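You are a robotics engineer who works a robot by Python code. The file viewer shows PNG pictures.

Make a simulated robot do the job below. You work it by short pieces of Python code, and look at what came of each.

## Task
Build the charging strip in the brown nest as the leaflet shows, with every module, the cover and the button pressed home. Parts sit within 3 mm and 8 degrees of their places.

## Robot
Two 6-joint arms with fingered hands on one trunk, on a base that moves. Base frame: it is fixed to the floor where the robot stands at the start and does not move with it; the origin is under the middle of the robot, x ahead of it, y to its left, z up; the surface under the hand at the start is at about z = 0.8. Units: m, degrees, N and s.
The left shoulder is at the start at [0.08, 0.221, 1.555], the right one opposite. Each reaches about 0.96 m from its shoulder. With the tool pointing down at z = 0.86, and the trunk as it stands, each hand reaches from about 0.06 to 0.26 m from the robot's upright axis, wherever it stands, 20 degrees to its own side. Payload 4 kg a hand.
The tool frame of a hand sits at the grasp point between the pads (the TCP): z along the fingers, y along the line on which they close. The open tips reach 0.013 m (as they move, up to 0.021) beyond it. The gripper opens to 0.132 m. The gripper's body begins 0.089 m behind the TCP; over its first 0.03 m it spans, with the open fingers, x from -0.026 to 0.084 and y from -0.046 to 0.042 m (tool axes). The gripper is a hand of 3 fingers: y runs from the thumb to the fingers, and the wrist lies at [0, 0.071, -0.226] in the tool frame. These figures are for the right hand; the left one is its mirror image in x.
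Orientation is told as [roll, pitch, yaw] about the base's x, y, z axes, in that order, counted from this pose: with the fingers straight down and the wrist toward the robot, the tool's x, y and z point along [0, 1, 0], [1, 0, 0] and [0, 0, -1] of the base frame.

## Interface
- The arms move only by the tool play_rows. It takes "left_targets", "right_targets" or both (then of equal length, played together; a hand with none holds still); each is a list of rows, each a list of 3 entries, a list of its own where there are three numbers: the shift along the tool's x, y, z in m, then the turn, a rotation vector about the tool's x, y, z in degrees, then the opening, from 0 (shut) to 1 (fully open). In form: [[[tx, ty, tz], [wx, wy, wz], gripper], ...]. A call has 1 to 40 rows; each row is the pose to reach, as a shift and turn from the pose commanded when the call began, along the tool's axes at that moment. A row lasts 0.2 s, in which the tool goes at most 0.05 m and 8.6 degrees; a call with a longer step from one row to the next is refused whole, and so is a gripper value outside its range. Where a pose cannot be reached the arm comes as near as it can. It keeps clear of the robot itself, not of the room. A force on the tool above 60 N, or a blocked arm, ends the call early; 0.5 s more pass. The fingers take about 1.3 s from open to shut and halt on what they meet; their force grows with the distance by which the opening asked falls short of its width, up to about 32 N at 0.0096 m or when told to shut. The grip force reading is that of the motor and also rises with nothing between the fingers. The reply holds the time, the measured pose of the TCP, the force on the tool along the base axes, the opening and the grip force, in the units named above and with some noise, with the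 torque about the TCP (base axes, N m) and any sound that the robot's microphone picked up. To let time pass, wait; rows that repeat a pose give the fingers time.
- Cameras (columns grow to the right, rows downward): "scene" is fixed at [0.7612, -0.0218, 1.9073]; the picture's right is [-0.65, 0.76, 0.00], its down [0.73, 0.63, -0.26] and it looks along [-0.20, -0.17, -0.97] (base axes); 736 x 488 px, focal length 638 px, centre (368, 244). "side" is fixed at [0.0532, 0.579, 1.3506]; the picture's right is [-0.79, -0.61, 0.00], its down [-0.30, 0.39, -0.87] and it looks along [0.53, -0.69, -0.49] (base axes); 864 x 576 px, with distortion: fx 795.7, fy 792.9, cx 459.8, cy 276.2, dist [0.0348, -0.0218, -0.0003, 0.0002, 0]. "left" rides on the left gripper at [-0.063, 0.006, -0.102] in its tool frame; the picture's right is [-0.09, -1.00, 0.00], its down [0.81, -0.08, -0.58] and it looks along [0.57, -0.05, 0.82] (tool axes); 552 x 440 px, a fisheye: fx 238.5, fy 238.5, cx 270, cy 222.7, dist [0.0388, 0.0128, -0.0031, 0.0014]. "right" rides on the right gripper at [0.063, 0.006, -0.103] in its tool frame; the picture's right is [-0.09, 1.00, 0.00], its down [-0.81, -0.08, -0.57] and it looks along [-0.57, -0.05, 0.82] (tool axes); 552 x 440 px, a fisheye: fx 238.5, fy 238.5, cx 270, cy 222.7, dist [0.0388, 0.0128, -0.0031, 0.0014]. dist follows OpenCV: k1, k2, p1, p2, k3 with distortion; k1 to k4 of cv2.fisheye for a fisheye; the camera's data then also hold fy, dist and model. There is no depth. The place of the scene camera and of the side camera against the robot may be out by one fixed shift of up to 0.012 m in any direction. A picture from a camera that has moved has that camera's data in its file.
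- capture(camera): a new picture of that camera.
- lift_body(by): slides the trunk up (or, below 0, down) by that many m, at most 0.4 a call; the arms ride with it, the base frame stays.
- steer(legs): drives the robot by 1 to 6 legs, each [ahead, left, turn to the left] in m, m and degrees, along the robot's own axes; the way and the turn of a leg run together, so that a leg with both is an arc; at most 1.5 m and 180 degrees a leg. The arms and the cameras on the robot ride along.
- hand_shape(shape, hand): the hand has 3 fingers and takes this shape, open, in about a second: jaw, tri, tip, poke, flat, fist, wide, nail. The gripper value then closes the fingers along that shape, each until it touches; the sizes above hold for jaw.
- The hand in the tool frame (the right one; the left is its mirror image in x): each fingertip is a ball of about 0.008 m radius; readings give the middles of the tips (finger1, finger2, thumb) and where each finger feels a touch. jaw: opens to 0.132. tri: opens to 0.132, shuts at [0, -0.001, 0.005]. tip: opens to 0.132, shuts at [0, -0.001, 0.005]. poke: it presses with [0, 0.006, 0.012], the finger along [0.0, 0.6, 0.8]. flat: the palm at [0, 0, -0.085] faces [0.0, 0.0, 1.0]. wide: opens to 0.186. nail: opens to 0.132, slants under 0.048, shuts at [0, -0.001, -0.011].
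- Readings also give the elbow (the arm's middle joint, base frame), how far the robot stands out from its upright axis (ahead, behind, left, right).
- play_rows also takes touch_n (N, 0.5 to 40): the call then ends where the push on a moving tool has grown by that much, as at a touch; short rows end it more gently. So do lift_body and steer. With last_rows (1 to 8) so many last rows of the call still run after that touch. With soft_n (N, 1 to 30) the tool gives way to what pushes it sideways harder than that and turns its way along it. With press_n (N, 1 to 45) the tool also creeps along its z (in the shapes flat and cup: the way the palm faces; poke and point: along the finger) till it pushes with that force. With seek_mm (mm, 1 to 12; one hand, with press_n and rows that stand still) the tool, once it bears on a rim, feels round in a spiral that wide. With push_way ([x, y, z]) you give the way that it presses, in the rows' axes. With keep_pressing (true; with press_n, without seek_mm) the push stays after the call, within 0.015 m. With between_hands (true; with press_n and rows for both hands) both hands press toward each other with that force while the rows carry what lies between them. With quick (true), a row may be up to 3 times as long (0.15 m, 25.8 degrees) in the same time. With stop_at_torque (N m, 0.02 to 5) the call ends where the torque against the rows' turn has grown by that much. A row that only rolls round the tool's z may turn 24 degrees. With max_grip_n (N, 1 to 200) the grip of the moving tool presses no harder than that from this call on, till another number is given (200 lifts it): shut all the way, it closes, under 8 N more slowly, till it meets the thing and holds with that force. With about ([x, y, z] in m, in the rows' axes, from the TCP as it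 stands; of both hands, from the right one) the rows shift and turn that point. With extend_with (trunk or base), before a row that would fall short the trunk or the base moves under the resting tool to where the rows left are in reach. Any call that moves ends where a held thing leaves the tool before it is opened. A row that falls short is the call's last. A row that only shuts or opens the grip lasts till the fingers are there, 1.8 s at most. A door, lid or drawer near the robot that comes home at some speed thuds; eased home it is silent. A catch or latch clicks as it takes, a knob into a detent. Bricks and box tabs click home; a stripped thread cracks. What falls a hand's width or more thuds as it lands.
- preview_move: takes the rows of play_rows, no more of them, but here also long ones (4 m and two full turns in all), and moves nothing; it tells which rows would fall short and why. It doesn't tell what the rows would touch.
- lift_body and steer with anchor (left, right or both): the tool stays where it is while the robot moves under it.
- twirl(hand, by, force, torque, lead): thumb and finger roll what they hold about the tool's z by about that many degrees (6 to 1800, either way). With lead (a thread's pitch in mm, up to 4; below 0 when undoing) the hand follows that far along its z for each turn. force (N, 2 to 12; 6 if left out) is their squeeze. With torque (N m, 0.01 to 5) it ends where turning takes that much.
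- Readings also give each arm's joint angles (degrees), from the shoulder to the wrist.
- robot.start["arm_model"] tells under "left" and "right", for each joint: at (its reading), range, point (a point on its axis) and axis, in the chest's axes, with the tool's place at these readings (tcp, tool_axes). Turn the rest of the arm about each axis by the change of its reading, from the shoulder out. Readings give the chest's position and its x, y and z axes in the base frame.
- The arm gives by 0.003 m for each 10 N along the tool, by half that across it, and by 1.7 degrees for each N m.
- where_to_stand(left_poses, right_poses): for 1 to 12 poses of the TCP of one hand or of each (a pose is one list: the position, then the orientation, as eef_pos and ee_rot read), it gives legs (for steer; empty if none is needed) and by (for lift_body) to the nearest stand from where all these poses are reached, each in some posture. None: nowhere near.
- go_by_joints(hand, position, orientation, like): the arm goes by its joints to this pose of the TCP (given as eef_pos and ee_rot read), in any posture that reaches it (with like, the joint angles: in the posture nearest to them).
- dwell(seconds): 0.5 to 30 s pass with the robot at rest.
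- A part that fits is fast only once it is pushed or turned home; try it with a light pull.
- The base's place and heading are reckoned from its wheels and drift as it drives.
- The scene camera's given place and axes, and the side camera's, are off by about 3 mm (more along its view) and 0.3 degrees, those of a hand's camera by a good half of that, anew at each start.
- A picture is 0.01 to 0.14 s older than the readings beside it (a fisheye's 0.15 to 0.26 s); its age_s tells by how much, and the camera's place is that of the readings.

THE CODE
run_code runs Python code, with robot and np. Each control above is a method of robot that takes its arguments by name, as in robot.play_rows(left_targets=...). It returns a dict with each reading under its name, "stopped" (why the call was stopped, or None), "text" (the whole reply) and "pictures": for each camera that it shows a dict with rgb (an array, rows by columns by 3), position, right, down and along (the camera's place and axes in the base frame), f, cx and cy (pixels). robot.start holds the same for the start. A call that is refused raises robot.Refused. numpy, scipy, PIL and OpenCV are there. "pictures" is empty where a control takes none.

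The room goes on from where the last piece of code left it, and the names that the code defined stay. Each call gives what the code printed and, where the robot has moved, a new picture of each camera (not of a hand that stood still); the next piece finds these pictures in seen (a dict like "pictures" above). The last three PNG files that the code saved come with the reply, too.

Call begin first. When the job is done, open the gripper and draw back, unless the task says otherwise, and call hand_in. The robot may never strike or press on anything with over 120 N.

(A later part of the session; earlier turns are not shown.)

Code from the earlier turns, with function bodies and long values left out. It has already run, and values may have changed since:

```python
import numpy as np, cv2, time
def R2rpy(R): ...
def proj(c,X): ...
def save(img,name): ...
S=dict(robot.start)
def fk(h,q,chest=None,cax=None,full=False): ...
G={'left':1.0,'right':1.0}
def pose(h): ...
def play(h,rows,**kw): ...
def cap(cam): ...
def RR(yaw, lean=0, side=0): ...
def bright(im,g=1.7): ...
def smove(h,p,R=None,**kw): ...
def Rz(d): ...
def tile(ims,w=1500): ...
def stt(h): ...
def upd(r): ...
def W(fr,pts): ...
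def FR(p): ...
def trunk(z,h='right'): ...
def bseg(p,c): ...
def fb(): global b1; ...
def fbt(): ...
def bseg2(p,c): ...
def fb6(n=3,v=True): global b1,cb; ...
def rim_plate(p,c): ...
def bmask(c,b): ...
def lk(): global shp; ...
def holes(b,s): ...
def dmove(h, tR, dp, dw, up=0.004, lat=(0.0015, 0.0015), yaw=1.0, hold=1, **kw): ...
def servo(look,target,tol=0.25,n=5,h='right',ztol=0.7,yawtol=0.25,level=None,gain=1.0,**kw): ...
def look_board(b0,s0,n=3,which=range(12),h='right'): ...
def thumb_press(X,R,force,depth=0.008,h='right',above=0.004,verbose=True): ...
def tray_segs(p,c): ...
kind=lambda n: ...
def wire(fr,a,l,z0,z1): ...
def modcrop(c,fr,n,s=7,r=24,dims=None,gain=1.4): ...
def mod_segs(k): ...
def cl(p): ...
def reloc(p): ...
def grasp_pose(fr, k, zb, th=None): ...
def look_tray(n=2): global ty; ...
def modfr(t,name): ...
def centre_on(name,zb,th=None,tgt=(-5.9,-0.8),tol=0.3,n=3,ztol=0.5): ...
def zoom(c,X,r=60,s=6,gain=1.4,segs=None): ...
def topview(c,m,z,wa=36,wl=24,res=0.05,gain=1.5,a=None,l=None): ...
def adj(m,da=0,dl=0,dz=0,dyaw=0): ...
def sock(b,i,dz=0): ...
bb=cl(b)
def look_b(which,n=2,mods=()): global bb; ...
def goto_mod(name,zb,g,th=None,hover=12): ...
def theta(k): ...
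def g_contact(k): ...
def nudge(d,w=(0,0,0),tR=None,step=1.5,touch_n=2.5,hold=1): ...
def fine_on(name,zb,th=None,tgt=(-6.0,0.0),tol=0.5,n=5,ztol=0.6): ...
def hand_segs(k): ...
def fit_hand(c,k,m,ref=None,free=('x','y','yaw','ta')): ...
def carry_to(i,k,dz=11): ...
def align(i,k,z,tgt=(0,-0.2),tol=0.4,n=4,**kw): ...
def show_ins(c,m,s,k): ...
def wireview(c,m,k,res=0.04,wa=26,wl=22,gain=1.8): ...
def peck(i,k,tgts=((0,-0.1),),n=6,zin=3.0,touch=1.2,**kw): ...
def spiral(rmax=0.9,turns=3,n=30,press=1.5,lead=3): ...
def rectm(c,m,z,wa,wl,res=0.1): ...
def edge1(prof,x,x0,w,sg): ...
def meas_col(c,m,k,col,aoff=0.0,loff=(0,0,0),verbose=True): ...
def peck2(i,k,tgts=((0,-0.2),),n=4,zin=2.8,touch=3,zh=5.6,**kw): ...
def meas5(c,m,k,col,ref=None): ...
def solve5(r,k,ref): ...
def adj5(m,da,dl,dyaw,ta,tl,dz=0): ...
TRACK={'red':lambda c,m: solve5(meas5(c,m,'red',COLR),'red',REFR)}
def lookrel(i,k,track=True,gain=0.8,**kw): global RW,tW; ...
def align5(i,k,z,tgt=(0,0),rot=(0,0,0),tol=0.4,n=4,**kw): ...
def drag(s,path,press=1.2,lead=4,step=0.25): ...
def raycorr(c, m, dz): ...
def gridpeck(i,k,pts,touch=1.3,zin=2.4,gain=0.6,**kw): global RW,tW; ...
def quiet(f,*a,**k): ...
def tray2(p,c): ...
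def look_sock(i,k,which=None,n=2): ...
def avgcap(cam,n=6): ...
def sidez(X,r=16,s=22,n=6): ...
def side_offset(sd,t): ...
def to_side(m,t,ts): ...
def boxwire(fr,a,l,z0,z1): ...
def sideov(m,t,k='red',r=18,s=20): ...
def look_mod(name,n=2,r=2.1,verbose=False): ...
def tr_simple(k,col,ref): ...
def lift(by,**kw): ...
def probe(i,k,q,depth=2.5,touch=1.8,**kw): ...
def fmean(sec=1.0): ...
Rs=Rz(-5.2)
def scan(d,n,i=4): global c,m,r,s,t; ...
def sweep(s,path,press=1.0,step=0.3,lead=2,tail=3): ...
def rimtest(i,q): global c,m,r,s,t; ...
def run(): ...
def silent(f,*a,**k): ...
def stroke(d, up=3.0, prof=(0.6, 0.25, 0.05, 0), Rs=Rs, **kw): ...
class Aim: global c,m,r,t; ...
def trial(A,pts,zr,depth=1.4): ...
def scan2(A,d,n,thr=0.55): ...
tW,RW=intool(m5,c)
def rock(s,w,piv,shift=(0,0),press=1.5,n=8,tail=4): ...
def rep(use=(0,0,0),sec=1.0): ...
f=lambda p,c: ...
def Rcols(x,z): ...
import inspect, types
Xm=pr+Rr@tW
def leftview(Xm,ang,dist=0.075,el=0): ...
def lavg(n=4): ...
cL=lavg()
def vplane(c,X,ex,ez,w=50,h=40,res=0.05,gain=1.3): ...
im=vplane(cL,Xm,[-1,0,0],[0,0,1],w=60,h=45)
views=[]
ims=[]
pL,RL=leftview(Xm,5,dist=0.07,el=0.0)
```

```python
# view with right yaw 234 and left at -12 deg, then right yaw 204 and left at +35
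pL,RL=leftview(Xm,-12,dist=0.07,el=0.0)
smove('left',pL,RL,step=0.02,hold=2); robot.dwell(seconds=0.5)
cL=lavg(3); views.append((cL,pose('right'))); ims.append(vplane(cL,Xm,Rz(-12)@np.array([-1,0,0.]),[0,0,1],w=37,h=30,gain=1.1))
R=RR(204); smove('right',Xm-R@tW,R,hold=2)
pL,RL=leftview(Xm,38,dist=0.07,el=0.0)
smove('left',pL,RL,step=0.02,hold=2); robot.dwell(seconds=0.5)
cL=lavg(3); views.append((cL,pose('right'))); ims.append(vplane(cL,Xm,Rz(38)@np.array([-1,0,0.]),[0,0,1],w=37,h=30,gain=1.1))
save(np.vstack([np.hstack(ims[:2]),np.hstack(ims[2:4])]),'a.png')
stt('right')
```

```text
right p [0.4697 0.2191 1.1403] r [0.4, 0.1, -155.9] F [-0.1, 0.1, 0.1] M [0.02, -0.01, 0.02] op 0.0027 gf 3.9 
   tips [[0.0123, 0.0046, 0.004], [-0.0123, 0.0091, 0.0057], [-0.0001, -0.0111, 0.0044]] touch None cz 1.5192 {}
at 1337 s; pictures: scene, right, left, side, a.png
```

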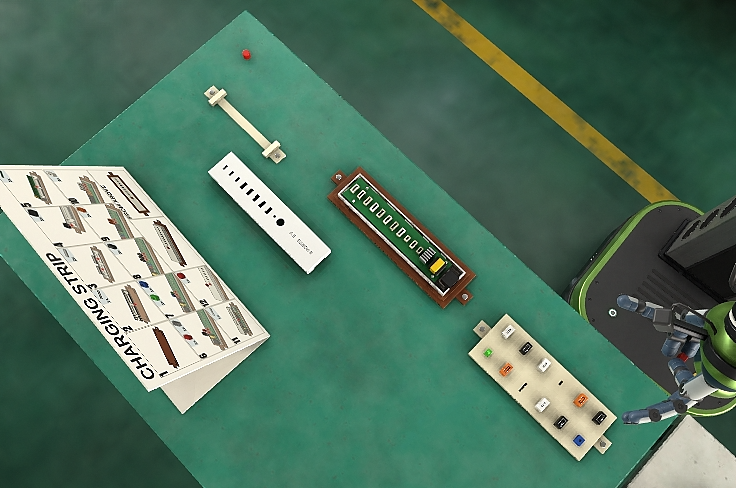

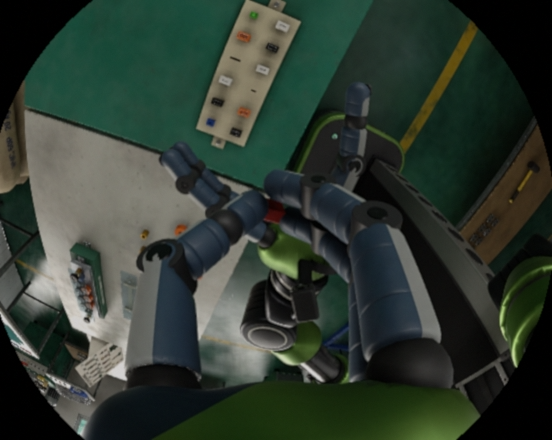

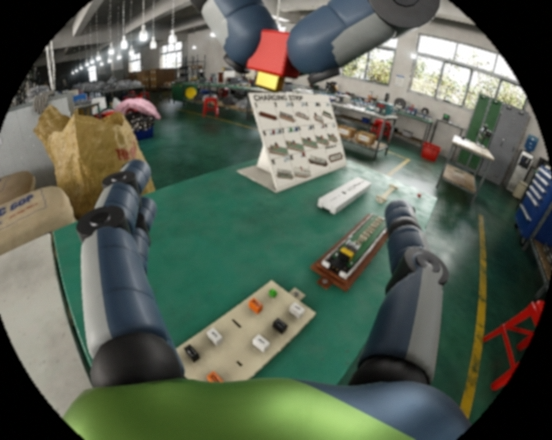

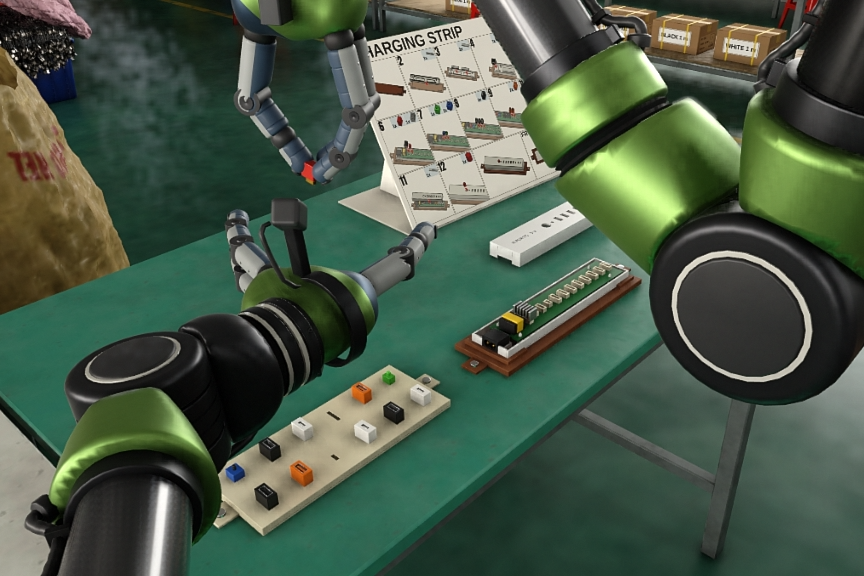

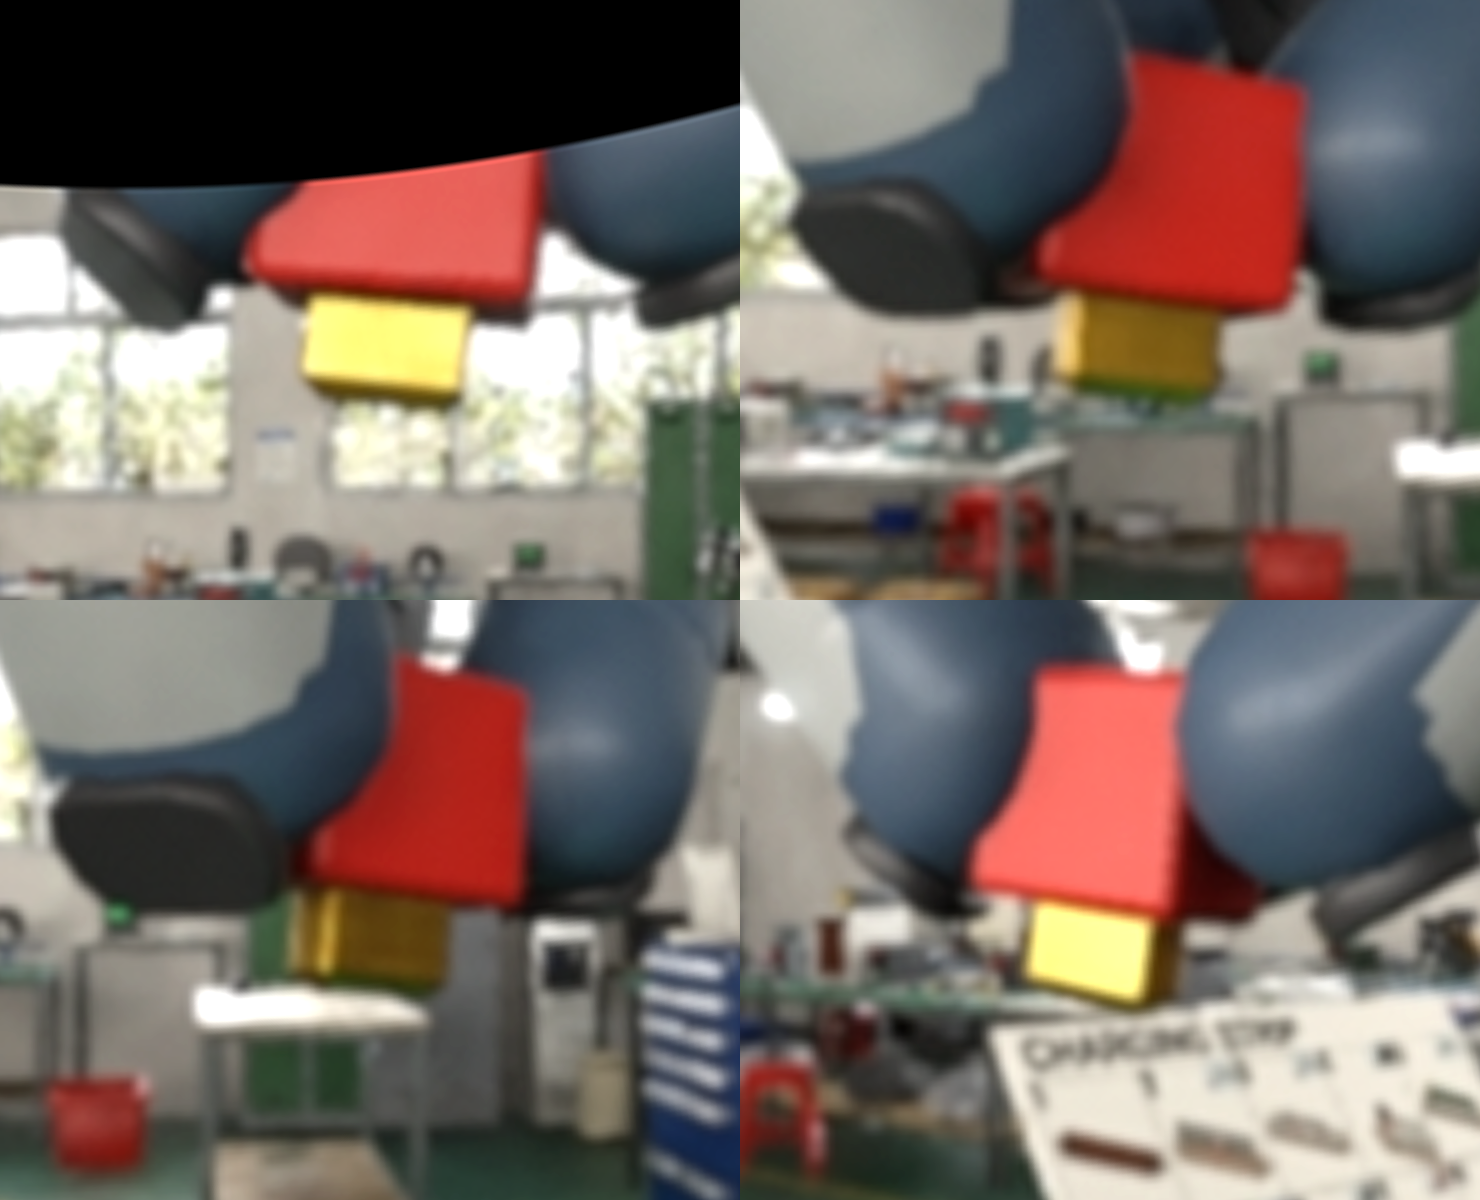

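```python
from scipy.optimize import least_squares
from scipy.spatial.transform import Rotation as Rot
angs=[5,5,-12,38]
def cp(i,px,py):
    px-= (740 if i in (1,3) else 0); py-= (600 if i in (2,3) else 0)
    ex=Rz(angs[i])@np.array([-1,0,0.])
    X=Xm+ex*(px-370)*0.05e-3-np.array([0,0,1.])*(py-300)*0.05e-3
    return proj(views[i][0],X[None])[0]
def model(d):
    A,L,H,ba,bl,bd=d
    return dict(FTR=(-A,L,H),FBR=(-A,L,0),FBL=(A,L,0),BBR=(-A,-L,0),bFL=(ba,bl,-bd),bFR=(-ba,bl,-bd),bBR=(-ba,-bl,-bd))
obs=[(0,'bFL',300,380),(0,'bFR',461,394),(0,'FBL',245,277),(0,'FBR',533,300),
(1,'FTR',1306,90),(1,'FBR',1292,312),(1,'FBL',1040,277),(1,'bFR',1214,394),(1,'bFL',1075,386),
(2,'FTR',529,690),(2,'FBR',521,906),(2,'FBL',312,873),(2,'bFR',444,987),(2,'bFL',325,979),
(3,'FTR',1187,672),(3,'FBR',1172,919),(3,'FBL',971,891),(3,'BBR',1256,918),(3,'bFL',1023,981),(3,'bFR',1145,1006),(3,'bBR',1176,991)]
def res(x):
    t=tW+x[:3]/1000; Rm=RW@Rot.from_rotvec(np.radians(x[3:6])).as_matrix(); M=model(x[6:12]); out=[]
    for i,k,px,py in obs:
        c,(p,R)=views[i]
        X=p+R@(t+Rm@np.array(M[k])/1000)+(x[12:15]+x[15+3*i:18+3*i])/1000
        out+=list((proj(c,X[None])[0]-cp(i,px,py))/0.4)
    out+=list(x[12:15]/2.0)+list(x[15:]/0.7)+[(x[6]-7)/0.1]
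    return np.array(out)
x0=np.r_[np.zeros(6),7,4,11,4,1.5,5,np.zeros(15)]
sol=least_squares(res,x0); x=sol.x
print(np.round(x,2),np.std(sol.fun))
cov=np.linalg.inv(sol.jac.T@sol.jac); print(np.round(np.sqrt(np.diag(cov)),2))
t=tW+x[:3]/1000; Rm=RW@Rot.from_rotvec(np.radians(x[3:6])).as_matrix()
tips=np.array(S['right_fingertips'])
print('tips in module frame',np.round((tips-t)@Rm*1000,1))
ims2=[]
for i in range(4):
    c,(p,R)=views[i]; im=ims[i].copy(); ex=Rz(angs[i])@np.array([-1,0,0.]); nrm=np.cross(ex,[0,0,1.]); off=(x[12:15]+x[15+3*i:18+3*i])/1000
    def topx(X):
        o=np.array(c['position']); d=X-o; s=((Xm-o)@nrm)/(d@nrm); Y=o+s*d-Xm
        return np.array([370+Y@ex/0.05e-3,300-Y[2]/0.05e-3]),s
    for tp in tips:
        q,s=topx(p+R@tp+off); cv2.circle(im,tuple(int(v) for v in q),int(8*20*s),(0,255,0),1); cv2.circle(im,tuple(int(v) for v in q),3,(0,255,0),-1)
    for k,v in model(x[6:12]).items():
        q,s=topx(p+R@(t+Rm@np.array(v)/1000)+off); cv2.circle(im,tuple(int(v) for v in q),3,(0,255,255),-1)
    ims2.append(im)
save(np.vstack([np.hstack(ims2[:2]),np.hstack(ims2[2:4])]),'a.png')
```

```text
[ 0.23 -0.51 -0.16 -0.24 -0.45 -0.44  6.89  3.56 11.51  3.98  1.51  4.59 -0.09 -1.69  0.05 -0.12  0.38  0.82 -0.54 -0.56 -0.2   0.15  0.49  0.18  0.5  -0.53
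 -0.8 ] 1.0570133944197624
[1.24 1.29 2.03 0.53 0.22 0.57 0.07 0.12 0.15 0.06 0.11 0.07 1.3  1.42 2.   0.48 0.54 0.37 0.46 0.54 0.35 0.5  0.54 0.35 0.57 0.53 0.35]
tips in module frame [[  2.3 -19.5   9.6]
 [-12.6   0.6   9.3]
 [ 10.9  -1.5   8.3]]
at 1337 s; pictures: a.png
```

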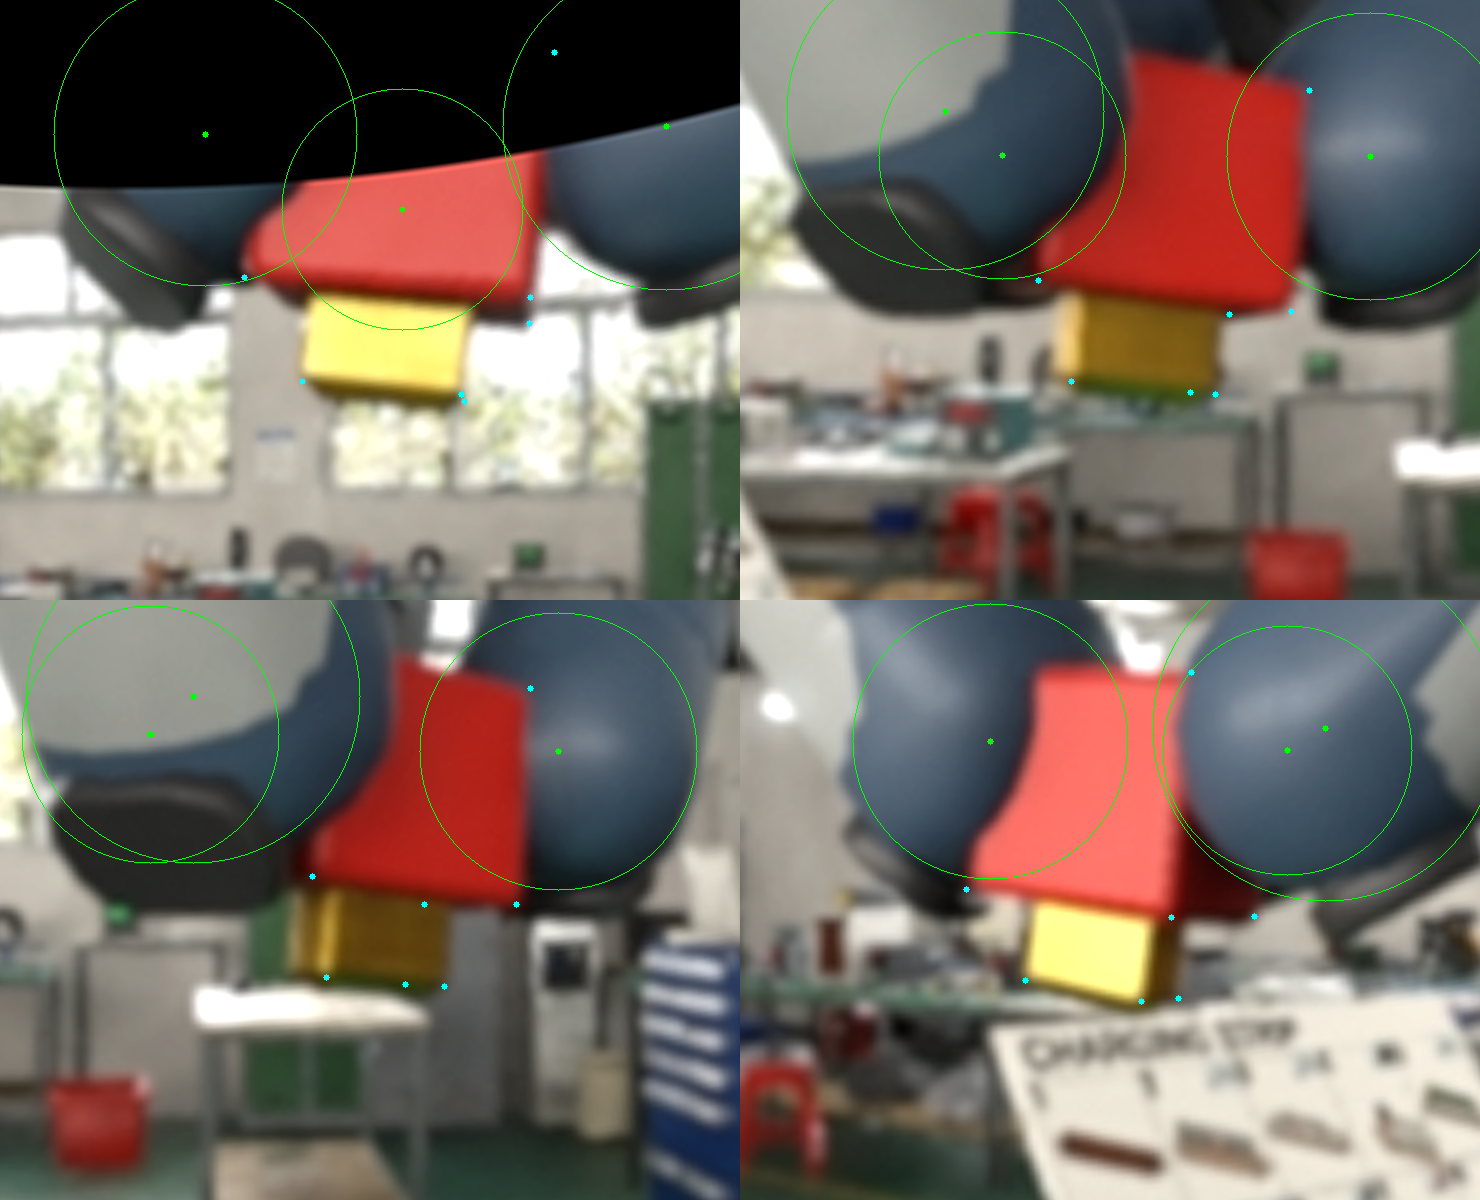

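```python
pL,RL=leftview(Xm,25,dist=0.07)
smove('left',pL+np.array([-0.04,0.15,0.02]),RL)
qpark=np.array([30.4,78.9,0,48.1,0.4,-91.9,0.1])
out=fk('left',qpark); print(out[0],R2rpy(out[1]))
r=robot.go_by_joints(hand='left',position=list(map(float,out[0])),orientation=list(map(float,R2rpy(out[1]))),like=list(map(float,qpark))); upd(r)
print(r['stopped'],S['left_joint angles'])
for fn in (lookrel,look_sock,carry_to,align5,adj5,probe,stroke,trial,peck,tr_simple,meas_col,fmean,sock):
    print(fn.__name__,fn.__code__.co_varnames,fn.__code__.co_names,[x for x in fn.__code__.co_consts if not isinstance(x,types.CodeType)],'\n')
print(TRACK)
```

```text
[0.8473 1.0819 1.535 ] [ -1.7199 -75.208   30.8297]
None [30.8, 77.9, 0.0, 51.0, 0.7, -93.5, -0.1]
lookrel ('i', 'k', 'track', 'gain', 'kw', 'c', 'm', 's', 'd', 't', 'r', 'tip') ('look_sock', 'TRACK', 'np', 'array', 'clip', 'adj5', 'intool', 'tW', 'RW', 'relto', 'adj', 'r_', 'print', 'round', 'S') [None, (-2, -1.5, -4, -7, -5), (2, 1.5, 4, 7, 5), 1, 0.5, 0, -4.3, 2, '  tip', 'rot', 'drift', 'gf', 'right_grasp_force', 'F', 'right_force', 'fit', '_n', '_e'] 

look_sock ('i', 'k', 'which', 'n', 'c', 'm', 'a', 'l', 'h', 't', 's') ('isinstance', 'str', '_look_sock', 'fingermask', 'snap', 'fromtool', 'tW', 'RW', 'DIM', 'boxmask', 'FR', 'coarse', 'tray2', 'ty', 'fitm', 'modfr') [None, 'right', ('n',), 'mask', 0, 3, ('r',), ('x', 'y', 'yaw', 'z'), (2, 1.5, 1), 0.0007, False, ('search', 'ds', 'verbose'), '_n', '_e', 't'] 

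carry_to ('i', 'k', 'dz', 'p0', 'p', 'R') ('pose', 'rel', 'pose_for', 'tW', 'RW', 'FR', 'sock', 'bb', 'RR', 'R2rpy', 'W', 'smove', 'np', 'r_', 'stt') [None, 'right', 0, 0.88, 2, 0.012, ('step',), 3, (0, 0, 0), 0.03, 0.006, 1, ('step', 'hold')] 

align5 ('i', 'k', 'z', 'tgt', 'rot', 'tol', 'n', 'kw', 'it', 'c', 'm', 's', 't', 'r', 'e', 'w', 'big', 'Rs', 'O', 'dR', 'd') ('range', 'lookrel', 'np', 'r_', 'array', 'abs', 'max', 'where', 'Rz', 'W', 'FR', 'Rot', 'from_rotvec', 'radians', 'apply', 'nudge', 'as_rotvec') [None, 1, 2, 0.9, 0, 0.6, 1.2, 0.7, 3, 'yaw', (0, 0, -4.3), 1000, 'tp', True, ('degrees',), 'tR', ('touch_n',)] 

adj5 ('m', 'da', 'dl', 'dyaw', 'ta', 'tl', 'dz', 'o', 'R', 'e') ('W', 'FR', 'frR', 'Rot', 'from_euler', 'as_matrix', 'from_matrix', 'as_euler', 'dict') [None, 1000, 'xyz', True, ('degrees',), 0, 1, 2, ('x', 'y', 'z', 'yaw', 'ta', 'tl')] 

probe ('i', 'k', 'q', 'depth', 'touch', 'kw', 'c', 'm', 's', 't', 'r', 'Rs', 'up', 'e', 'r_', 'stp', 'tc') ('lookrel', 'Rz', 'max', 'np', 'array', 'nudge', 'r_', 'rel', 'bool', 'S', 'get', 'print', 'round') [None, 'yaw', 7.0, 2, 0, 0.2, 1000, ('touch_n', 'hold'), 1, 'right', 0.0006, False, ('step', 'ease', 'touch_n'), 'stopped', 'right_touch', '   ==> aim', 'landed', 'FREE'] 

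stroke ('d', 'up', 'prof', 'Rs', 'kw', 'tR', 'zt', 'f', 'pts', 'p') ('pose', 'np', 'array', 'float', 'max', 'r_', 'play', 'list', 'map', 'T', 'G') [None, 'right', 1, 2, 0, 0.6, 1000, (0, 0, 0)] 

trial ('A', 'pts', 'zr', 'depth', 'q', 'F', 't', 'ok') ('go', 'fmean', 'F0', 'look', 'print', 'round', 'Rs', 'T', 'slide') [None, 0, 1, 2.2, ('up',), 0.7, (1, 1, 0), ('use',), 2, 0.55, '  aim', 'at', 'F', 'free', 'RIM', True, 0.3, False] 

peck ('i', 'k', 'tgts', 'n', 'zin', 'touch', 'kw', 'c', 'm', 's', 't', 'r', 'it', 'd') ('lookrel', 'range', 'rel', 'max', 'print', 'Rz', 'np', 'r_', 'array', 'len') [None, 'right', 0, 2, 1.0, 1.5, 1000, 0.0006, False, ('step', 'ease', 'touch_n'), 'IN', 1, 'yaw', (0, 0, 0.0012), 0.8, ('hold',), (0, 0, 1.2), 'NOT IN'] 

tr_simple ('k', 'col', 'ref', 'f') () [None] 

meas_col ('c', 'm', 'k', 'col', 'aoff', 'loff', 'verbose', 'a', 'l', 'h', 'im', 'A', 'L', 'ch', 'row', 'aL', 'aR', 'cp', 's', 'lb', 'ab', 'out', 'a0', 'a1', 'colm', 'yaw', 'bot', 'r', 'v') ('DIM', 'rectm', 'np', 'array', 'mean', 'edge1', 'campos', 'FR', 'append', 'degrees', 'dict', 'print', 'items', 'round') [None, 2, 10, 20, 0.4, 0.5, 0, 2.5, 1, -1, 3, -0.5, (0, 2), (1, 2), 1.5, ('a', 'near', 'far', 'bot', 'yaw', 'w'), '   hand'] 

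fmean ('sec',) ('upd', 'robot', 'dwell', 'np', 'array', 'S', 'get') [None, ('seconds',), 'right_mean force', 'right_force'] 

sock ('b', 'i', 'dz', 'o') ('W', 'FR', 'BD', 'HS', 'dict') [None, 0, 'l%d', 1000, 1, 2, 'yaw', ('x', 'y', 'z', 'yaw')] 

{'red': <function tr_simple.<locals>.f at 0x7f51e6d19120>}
at 1343 s; pictures: scene, left, side
```

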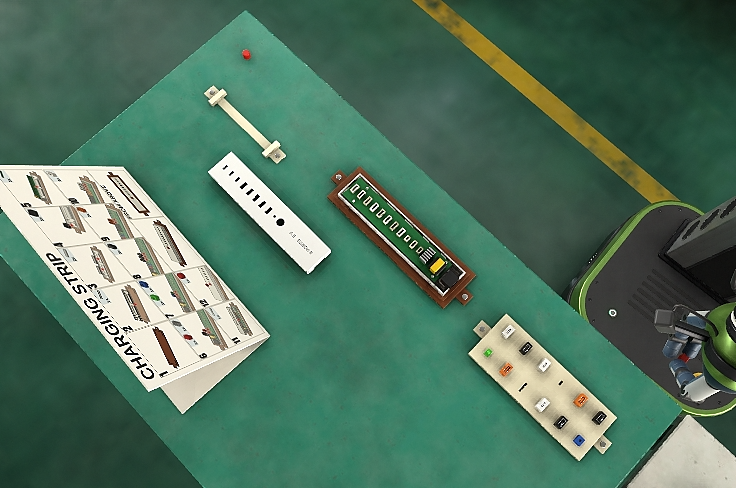

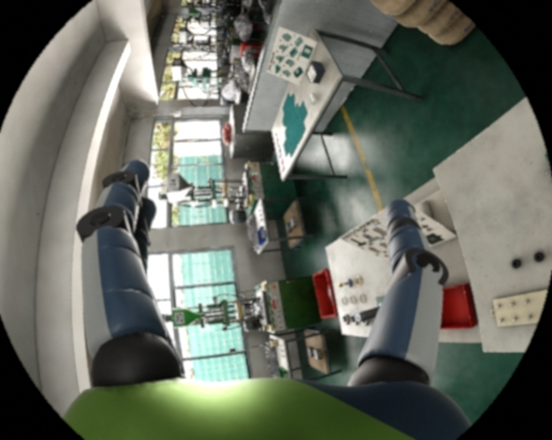

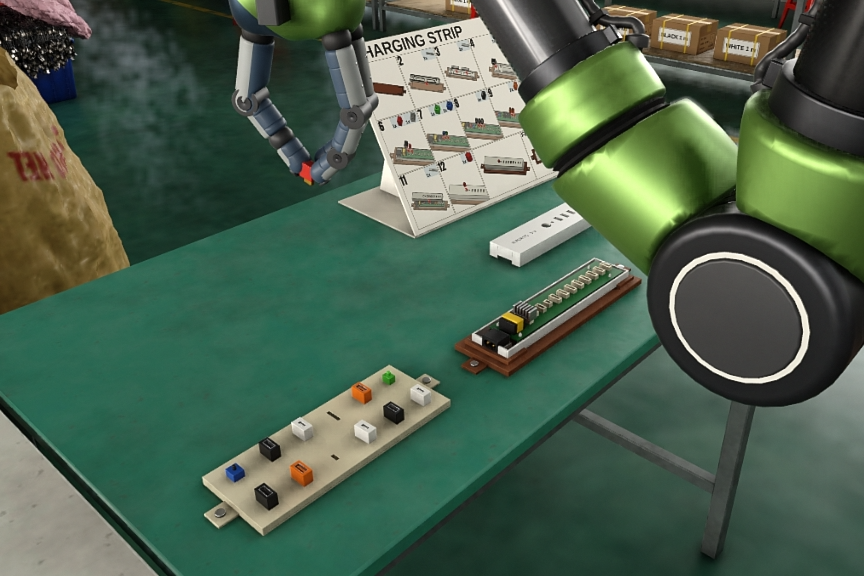

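```python
smove('right',[0.47,-0.08,1.05],RR(201))
smove('right',[0.47,-0.10,0.93],RR(201))
trunk(1.39)
RW=RW@Rot.from_rotvec(np.radians(x[3:6])).as_matrix()
bb=dict(bb); bb.update(x=482.8,y=-174,yaw=-5.2,z=821.8,ta=0,tl=0)
carry_to(1,'red',dz=14)
c,m,s,t,r=lookrel(1,'red',track=False)
print(bb)
save(zoom(c,W(FR(s),[[0,0,0]])[0],r=70,s=8),'a.png')
```

```text
right p [ 0.4871 -0.1326  0.8579] r [0.0, 0.1, -159.1] F [0.2, 0.0, -0.6] M [0.01, -0.01, 0.0] op 0.0027 gf 3.6 
   tips [[0.0123, 0.0046, 0.004], [-0.0123, 0.0091, 0.0057], [-0.0001, -0.0111, 0.0044]] touch [None, [-0.0086, 0.0047, 0.0041], [-0.0014, -0.0064, 0.0039]] cz 1.3914 {}
  tip [ 1.29  1.29 17.61] rot [ 0.1 -5.8  0.2] drift None gf 3.9 F [-0.5, -0.2, -0.6] fit 359 0.15
{'x': 481.93, 'y': -174.41, 'yaw': -5.21, 'z': 821.02, 'ta': -0.32, 'tl': 0.0}
at 1357 s; pictures: scene, right, left, side, a.png
```

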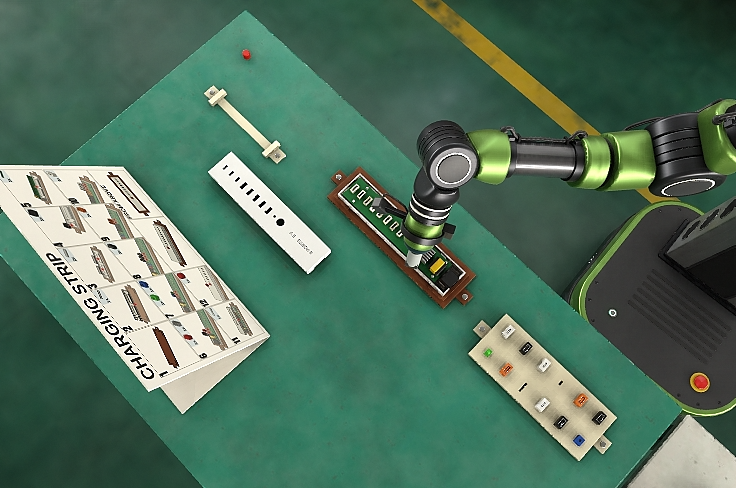

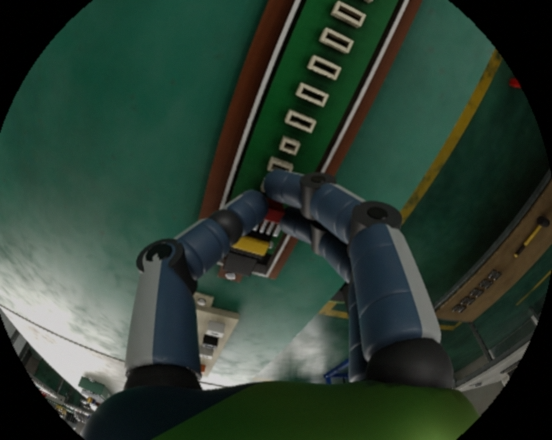

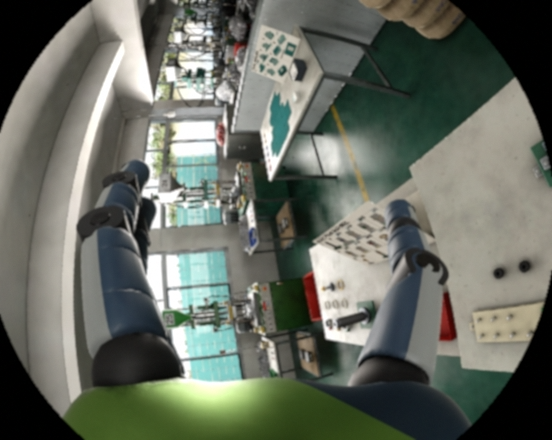

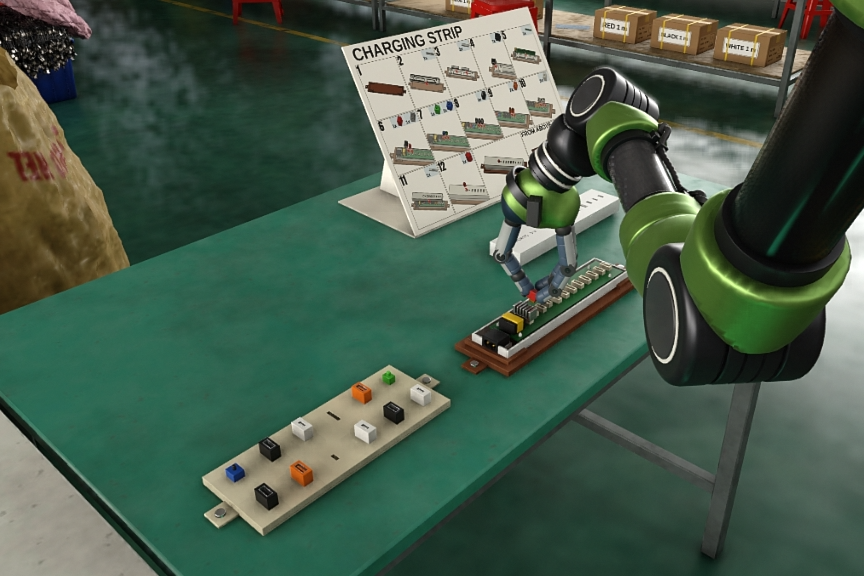

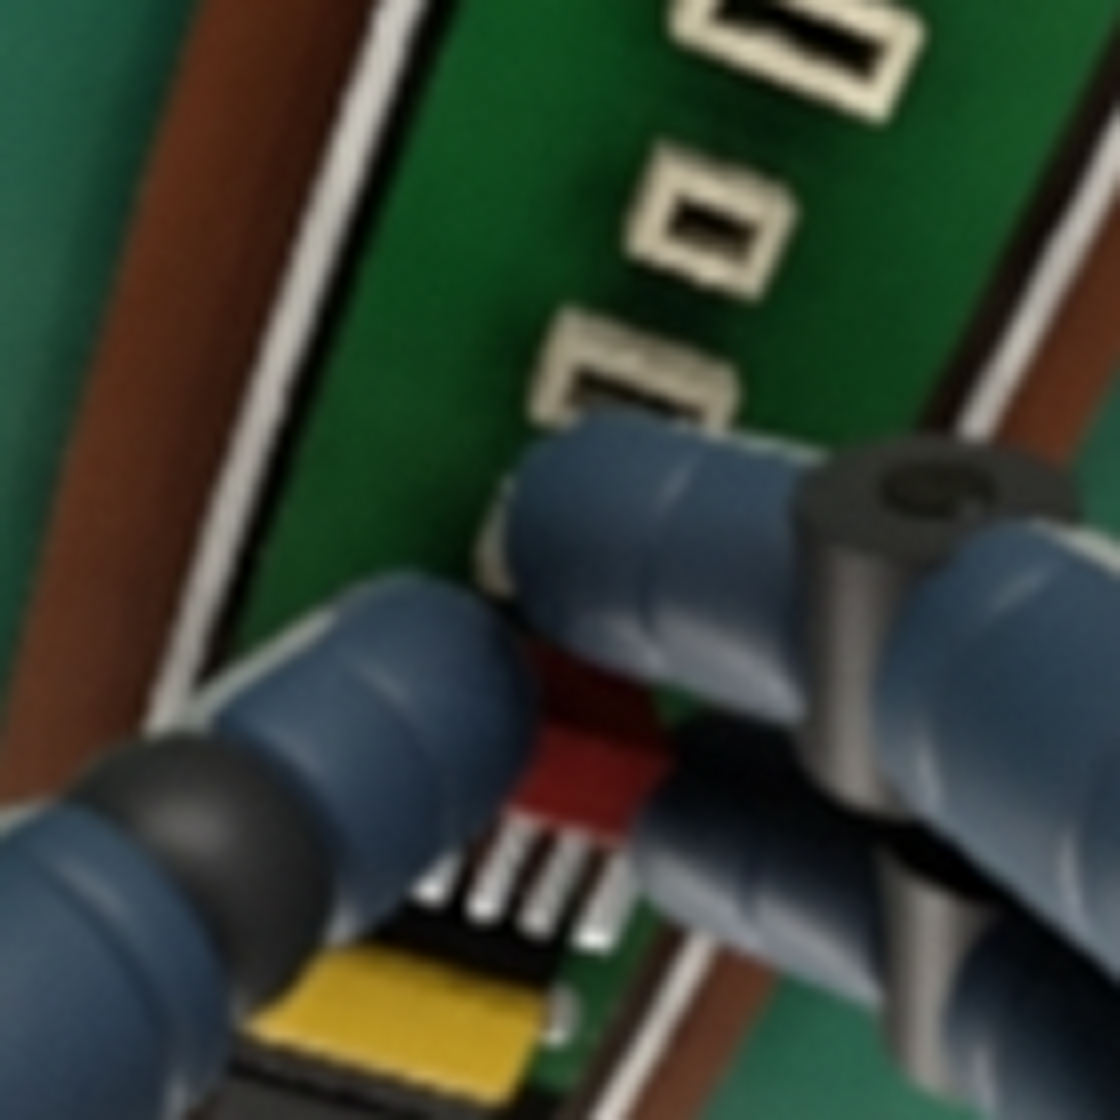

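```python
out=align5(1,'red',12,track=False,n=3)
out=align5(1,'red',7.2,track=False,n=4,tol=0.35)
c,m,s,t,r=lookrel(1,'red',track=False)
stt('right')
save(zoom(c,W(FR(s),[[0,0,0]])[0],r=70,s=8),'a.png')
```

```text
tip [ 1.26  1.31 17.65] rot [ 0.1 -5.8  0.2] drift None gf 3.8 F [1.0, 0.5, 0.4] fit 359 0.13
  tip [-1.01  0.16 12.38] rot [-0.1  0.5  0.2] drift None gf 3.6 F [-0.6, 0.1, -0.8] fit 350 0.17
  tip [ 0.2   0.28 11.68] rot [0.1 0.4 0.2] drift None gf 3.6 F [0.2, 0.2, 0.2] fit 352 0.17
  tip [ 0.15  0.26 11.76] rot [0.1 0.4 0.2] drift None gf 3.8 F [0.0, 0.4, -0.5] fit 351 0.16
  tip [ 0.72 -0.58  7.67] rot [0.1 0.4 0.2] drift None gf 3.6 F [-0.1, -0.2, -0.4] fit 348 0.17
  tip [-0.29  0.27  7.25] rot [0.1 0.4 0.2] drift None gf 4.1 F [-0.5, -0.6, 0.2] fit 340 0.17
  tip [-0.27  0.3   7.38] rot [0.1 0.4 0.1] drift None gf 3.7 F [0.8, 0.1, -0.1] fit 340 0.18
right p [ 0.4873 -0.1338  0.8479] r [-2.7, -5.4, -159.0] F [0.8, 0.1, -0.1] M [-0.06, 0.0, -0.02] op 0.0027 gf 3.7 
   tips [[0.0123, 0.0046, 0.004], [-0.0123, 0.0091, 0.0057], [-0.0001, -0.0111, 0.0044]] touch None cz 1.3914 {}
at 1365 s; pictures: scene, right, side, a.png
```

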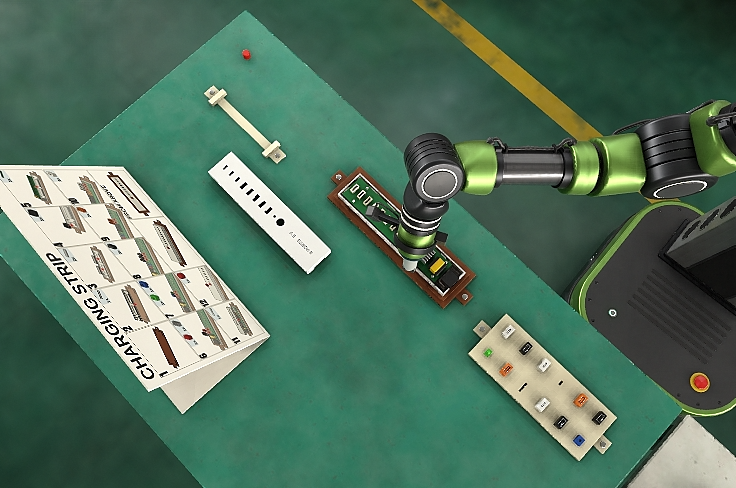

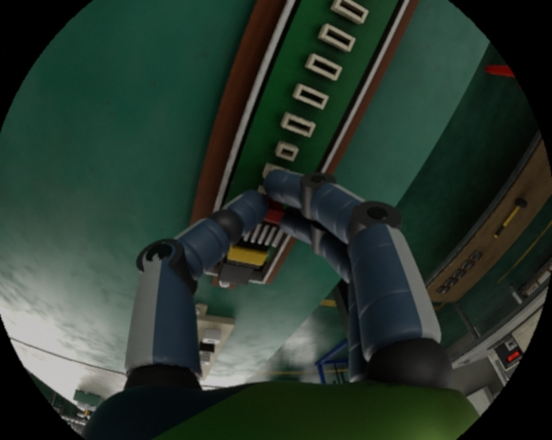

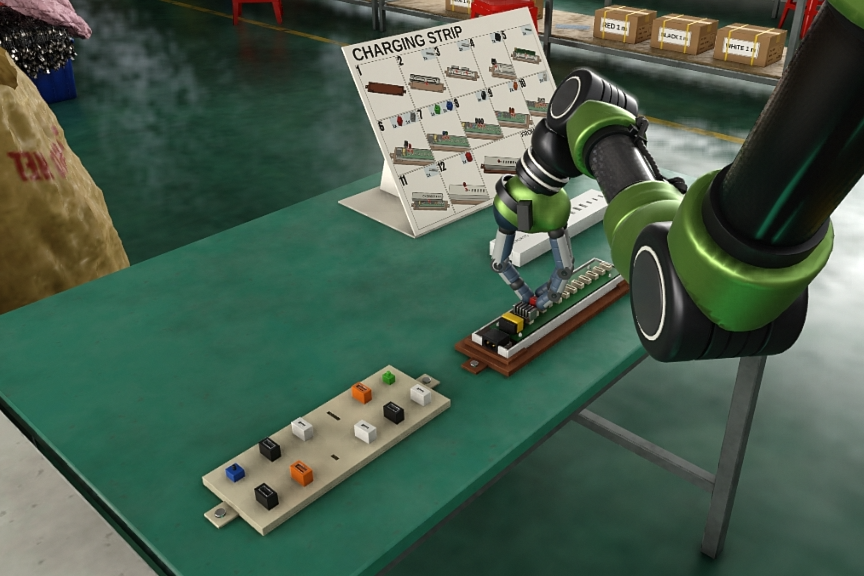

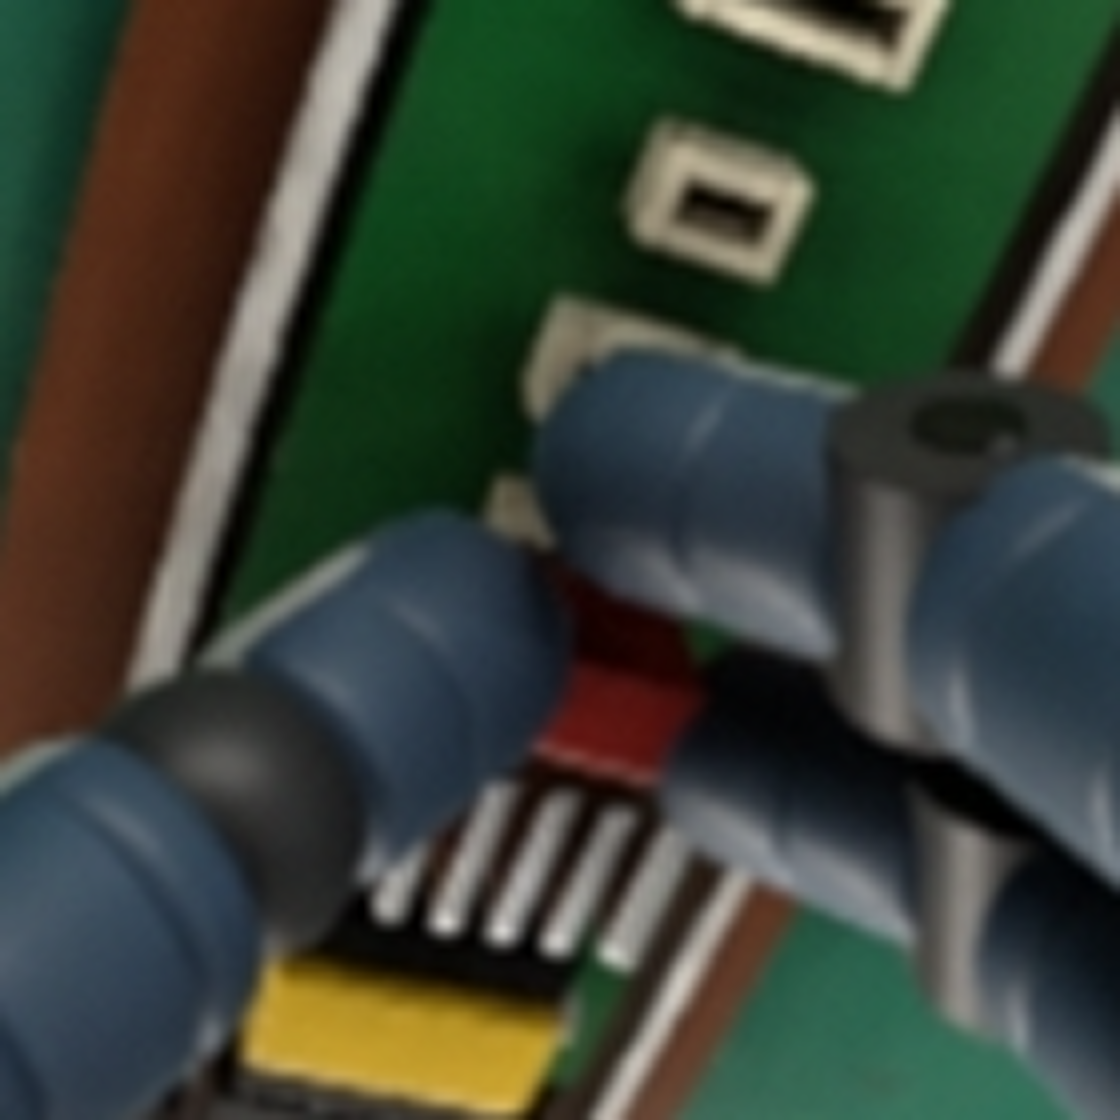

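```python
def redstat(c):
    im=c['rgb'].astype(float); sub=im[195:235,255:295]
    rd=sub[...,0]-0.5*(sub[...,1]+sub[...,2])
    mx=np.percentile(rd,98.5); w=np.clip((rd-0.55*mx)/(0.3*mx),0,1)
    yy,xx=np.mgrid[195:235,255:295]
    return np.array([(w*xx).sum()/w.sum(),(w*yy).sum()/w.sum(),w.sum()])
F0=fmean(1.5)
ref=redstat(c); print(ref)
frames=[]
def logline(tag=''):
    F=fmean(0.8)-F0
    c,m,s,t,r=silent(lookrel,1,'red',track=False)
    rs=redstat(c)
    print(tag,'tip',np.round(t,2),'F(a,l,z)',np.round(Rs.T@F,2),'img',np.round(rs-ref,2),'touch',S.get('right_touch'))
    frames.append(c['rgb'][165:245,235:315].copy())
    return F,t
nudge(Rs@np.array([0.15,-0.2,-1.2]))
for it in range(8):
    F,t=logline(it)
    if F[2]>4.5: break
    nudge([0,0,-0.8],touch_n=None)
save(tile([cv2.resize(bright(f),None,fx=4.5,fy=4.5,interpolation=cv2.INTER_CUBIC) for f in frames]),'a.png')
```

```text
[273.3631 216.1888 142.9603]
Traceback (most recent call last):
  File "code166", line 18, in <module>
    nudge(Rs@np.array([0.15,-0.2,-1.2]))
    ~~~~~^^^^^^^^^^^^^^^^^^^^^^^^^^^^^^^
  File "code108", line 6, in nudge
    return play('right',rows+rows[-1:]*hold,**kw)
Refused: the rows must be a list of 1 to 40 entries
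at 1366 s; pictures: scene, side
```

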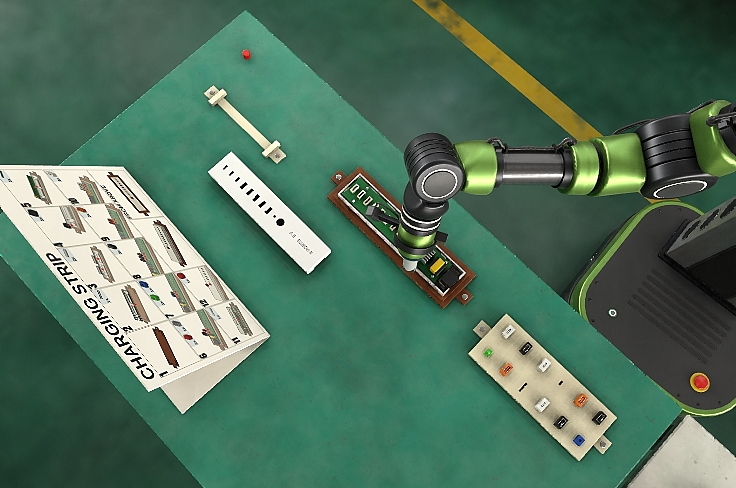

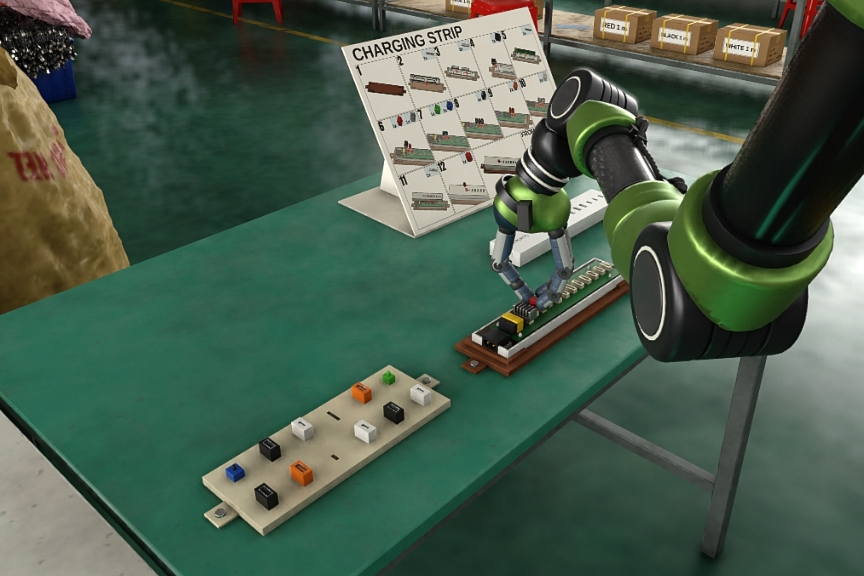

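```python
def mm(d,h='right',step=1.0,hold=1,frame=None,**kw):
    d=np.array(d,float); assert np.abs(d).max()<=40
    fr_=Rs if frame is None else frame
    Rc=pose(h)[1]; v=Rc.T@(fr_@d)/1000
    N=max(1,int(np.ceil(np.linalg.norm(d)/step))); N=min(N,36)
    rows=[[list(map(float,v*(j+1)/N)),[0,0,0],G[h]] for j in range(N)]
    return play(h,rows+rows[-1:]*hold,**kw)
print(G)
mm([0.15,-0.2,-1.2])
for it in range(8):
    F,t=logline(it)
    if F[2]>4.5: break
    mm([0,0,-0.8])
save(tile([cv2.resize(bright(f),None,fx=4.5,fy=4.5,interpolation=cv2.INTER_CUBIC) for f in frames]),'a.png')
```

```text
{'left': 1.0, 'right': 0.0}
0 tip [0.55 0.37 6.58] F(a,l,z) [-0.77  0.11  0.08] img [ 0.1   0.04 -2.33] touch None
1 tip [0.11 0.47 6.22] F(a,l,z) [-0.14 -0.05  0.63] img [-0.11  0.18 -0.76] touch None
2 tip [-0.24  0.65  5.19] F(a,l,z) [ 0.19 -0.1   1.35] img [-0.22  0.27  5.92] touch None
3 tip [-0.23  0.63  5.12] F(a,l,z) [ 0.23 -0.29  1.36] img [-0.09  0.23  8.36] touch None
4 tip [-0.1   0.14  4.25] F(a,l,z) [-0.01  0.06  1.93] img [ 0.13  0.46 10.34] touch None
5 tip [0.25 0.54 3.6 ] F(a,l,z) [-0.41  0.16  3.02] img [-0.09  0.76  7.95] touch None
6 tip [-0.01  0.78  3.5 ] F(a,l,z) [ 0.21 -0.34  3.51] img [ 0.2   0.92 10.18] touch None
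7 tip [-0.11  1.04  3.  ] F(a,l,z) [0.3  0.05 4.16] img [-0.04  1.35 10.36] touch None
at 1382 s; pictures: scene, right, side, a.png
```

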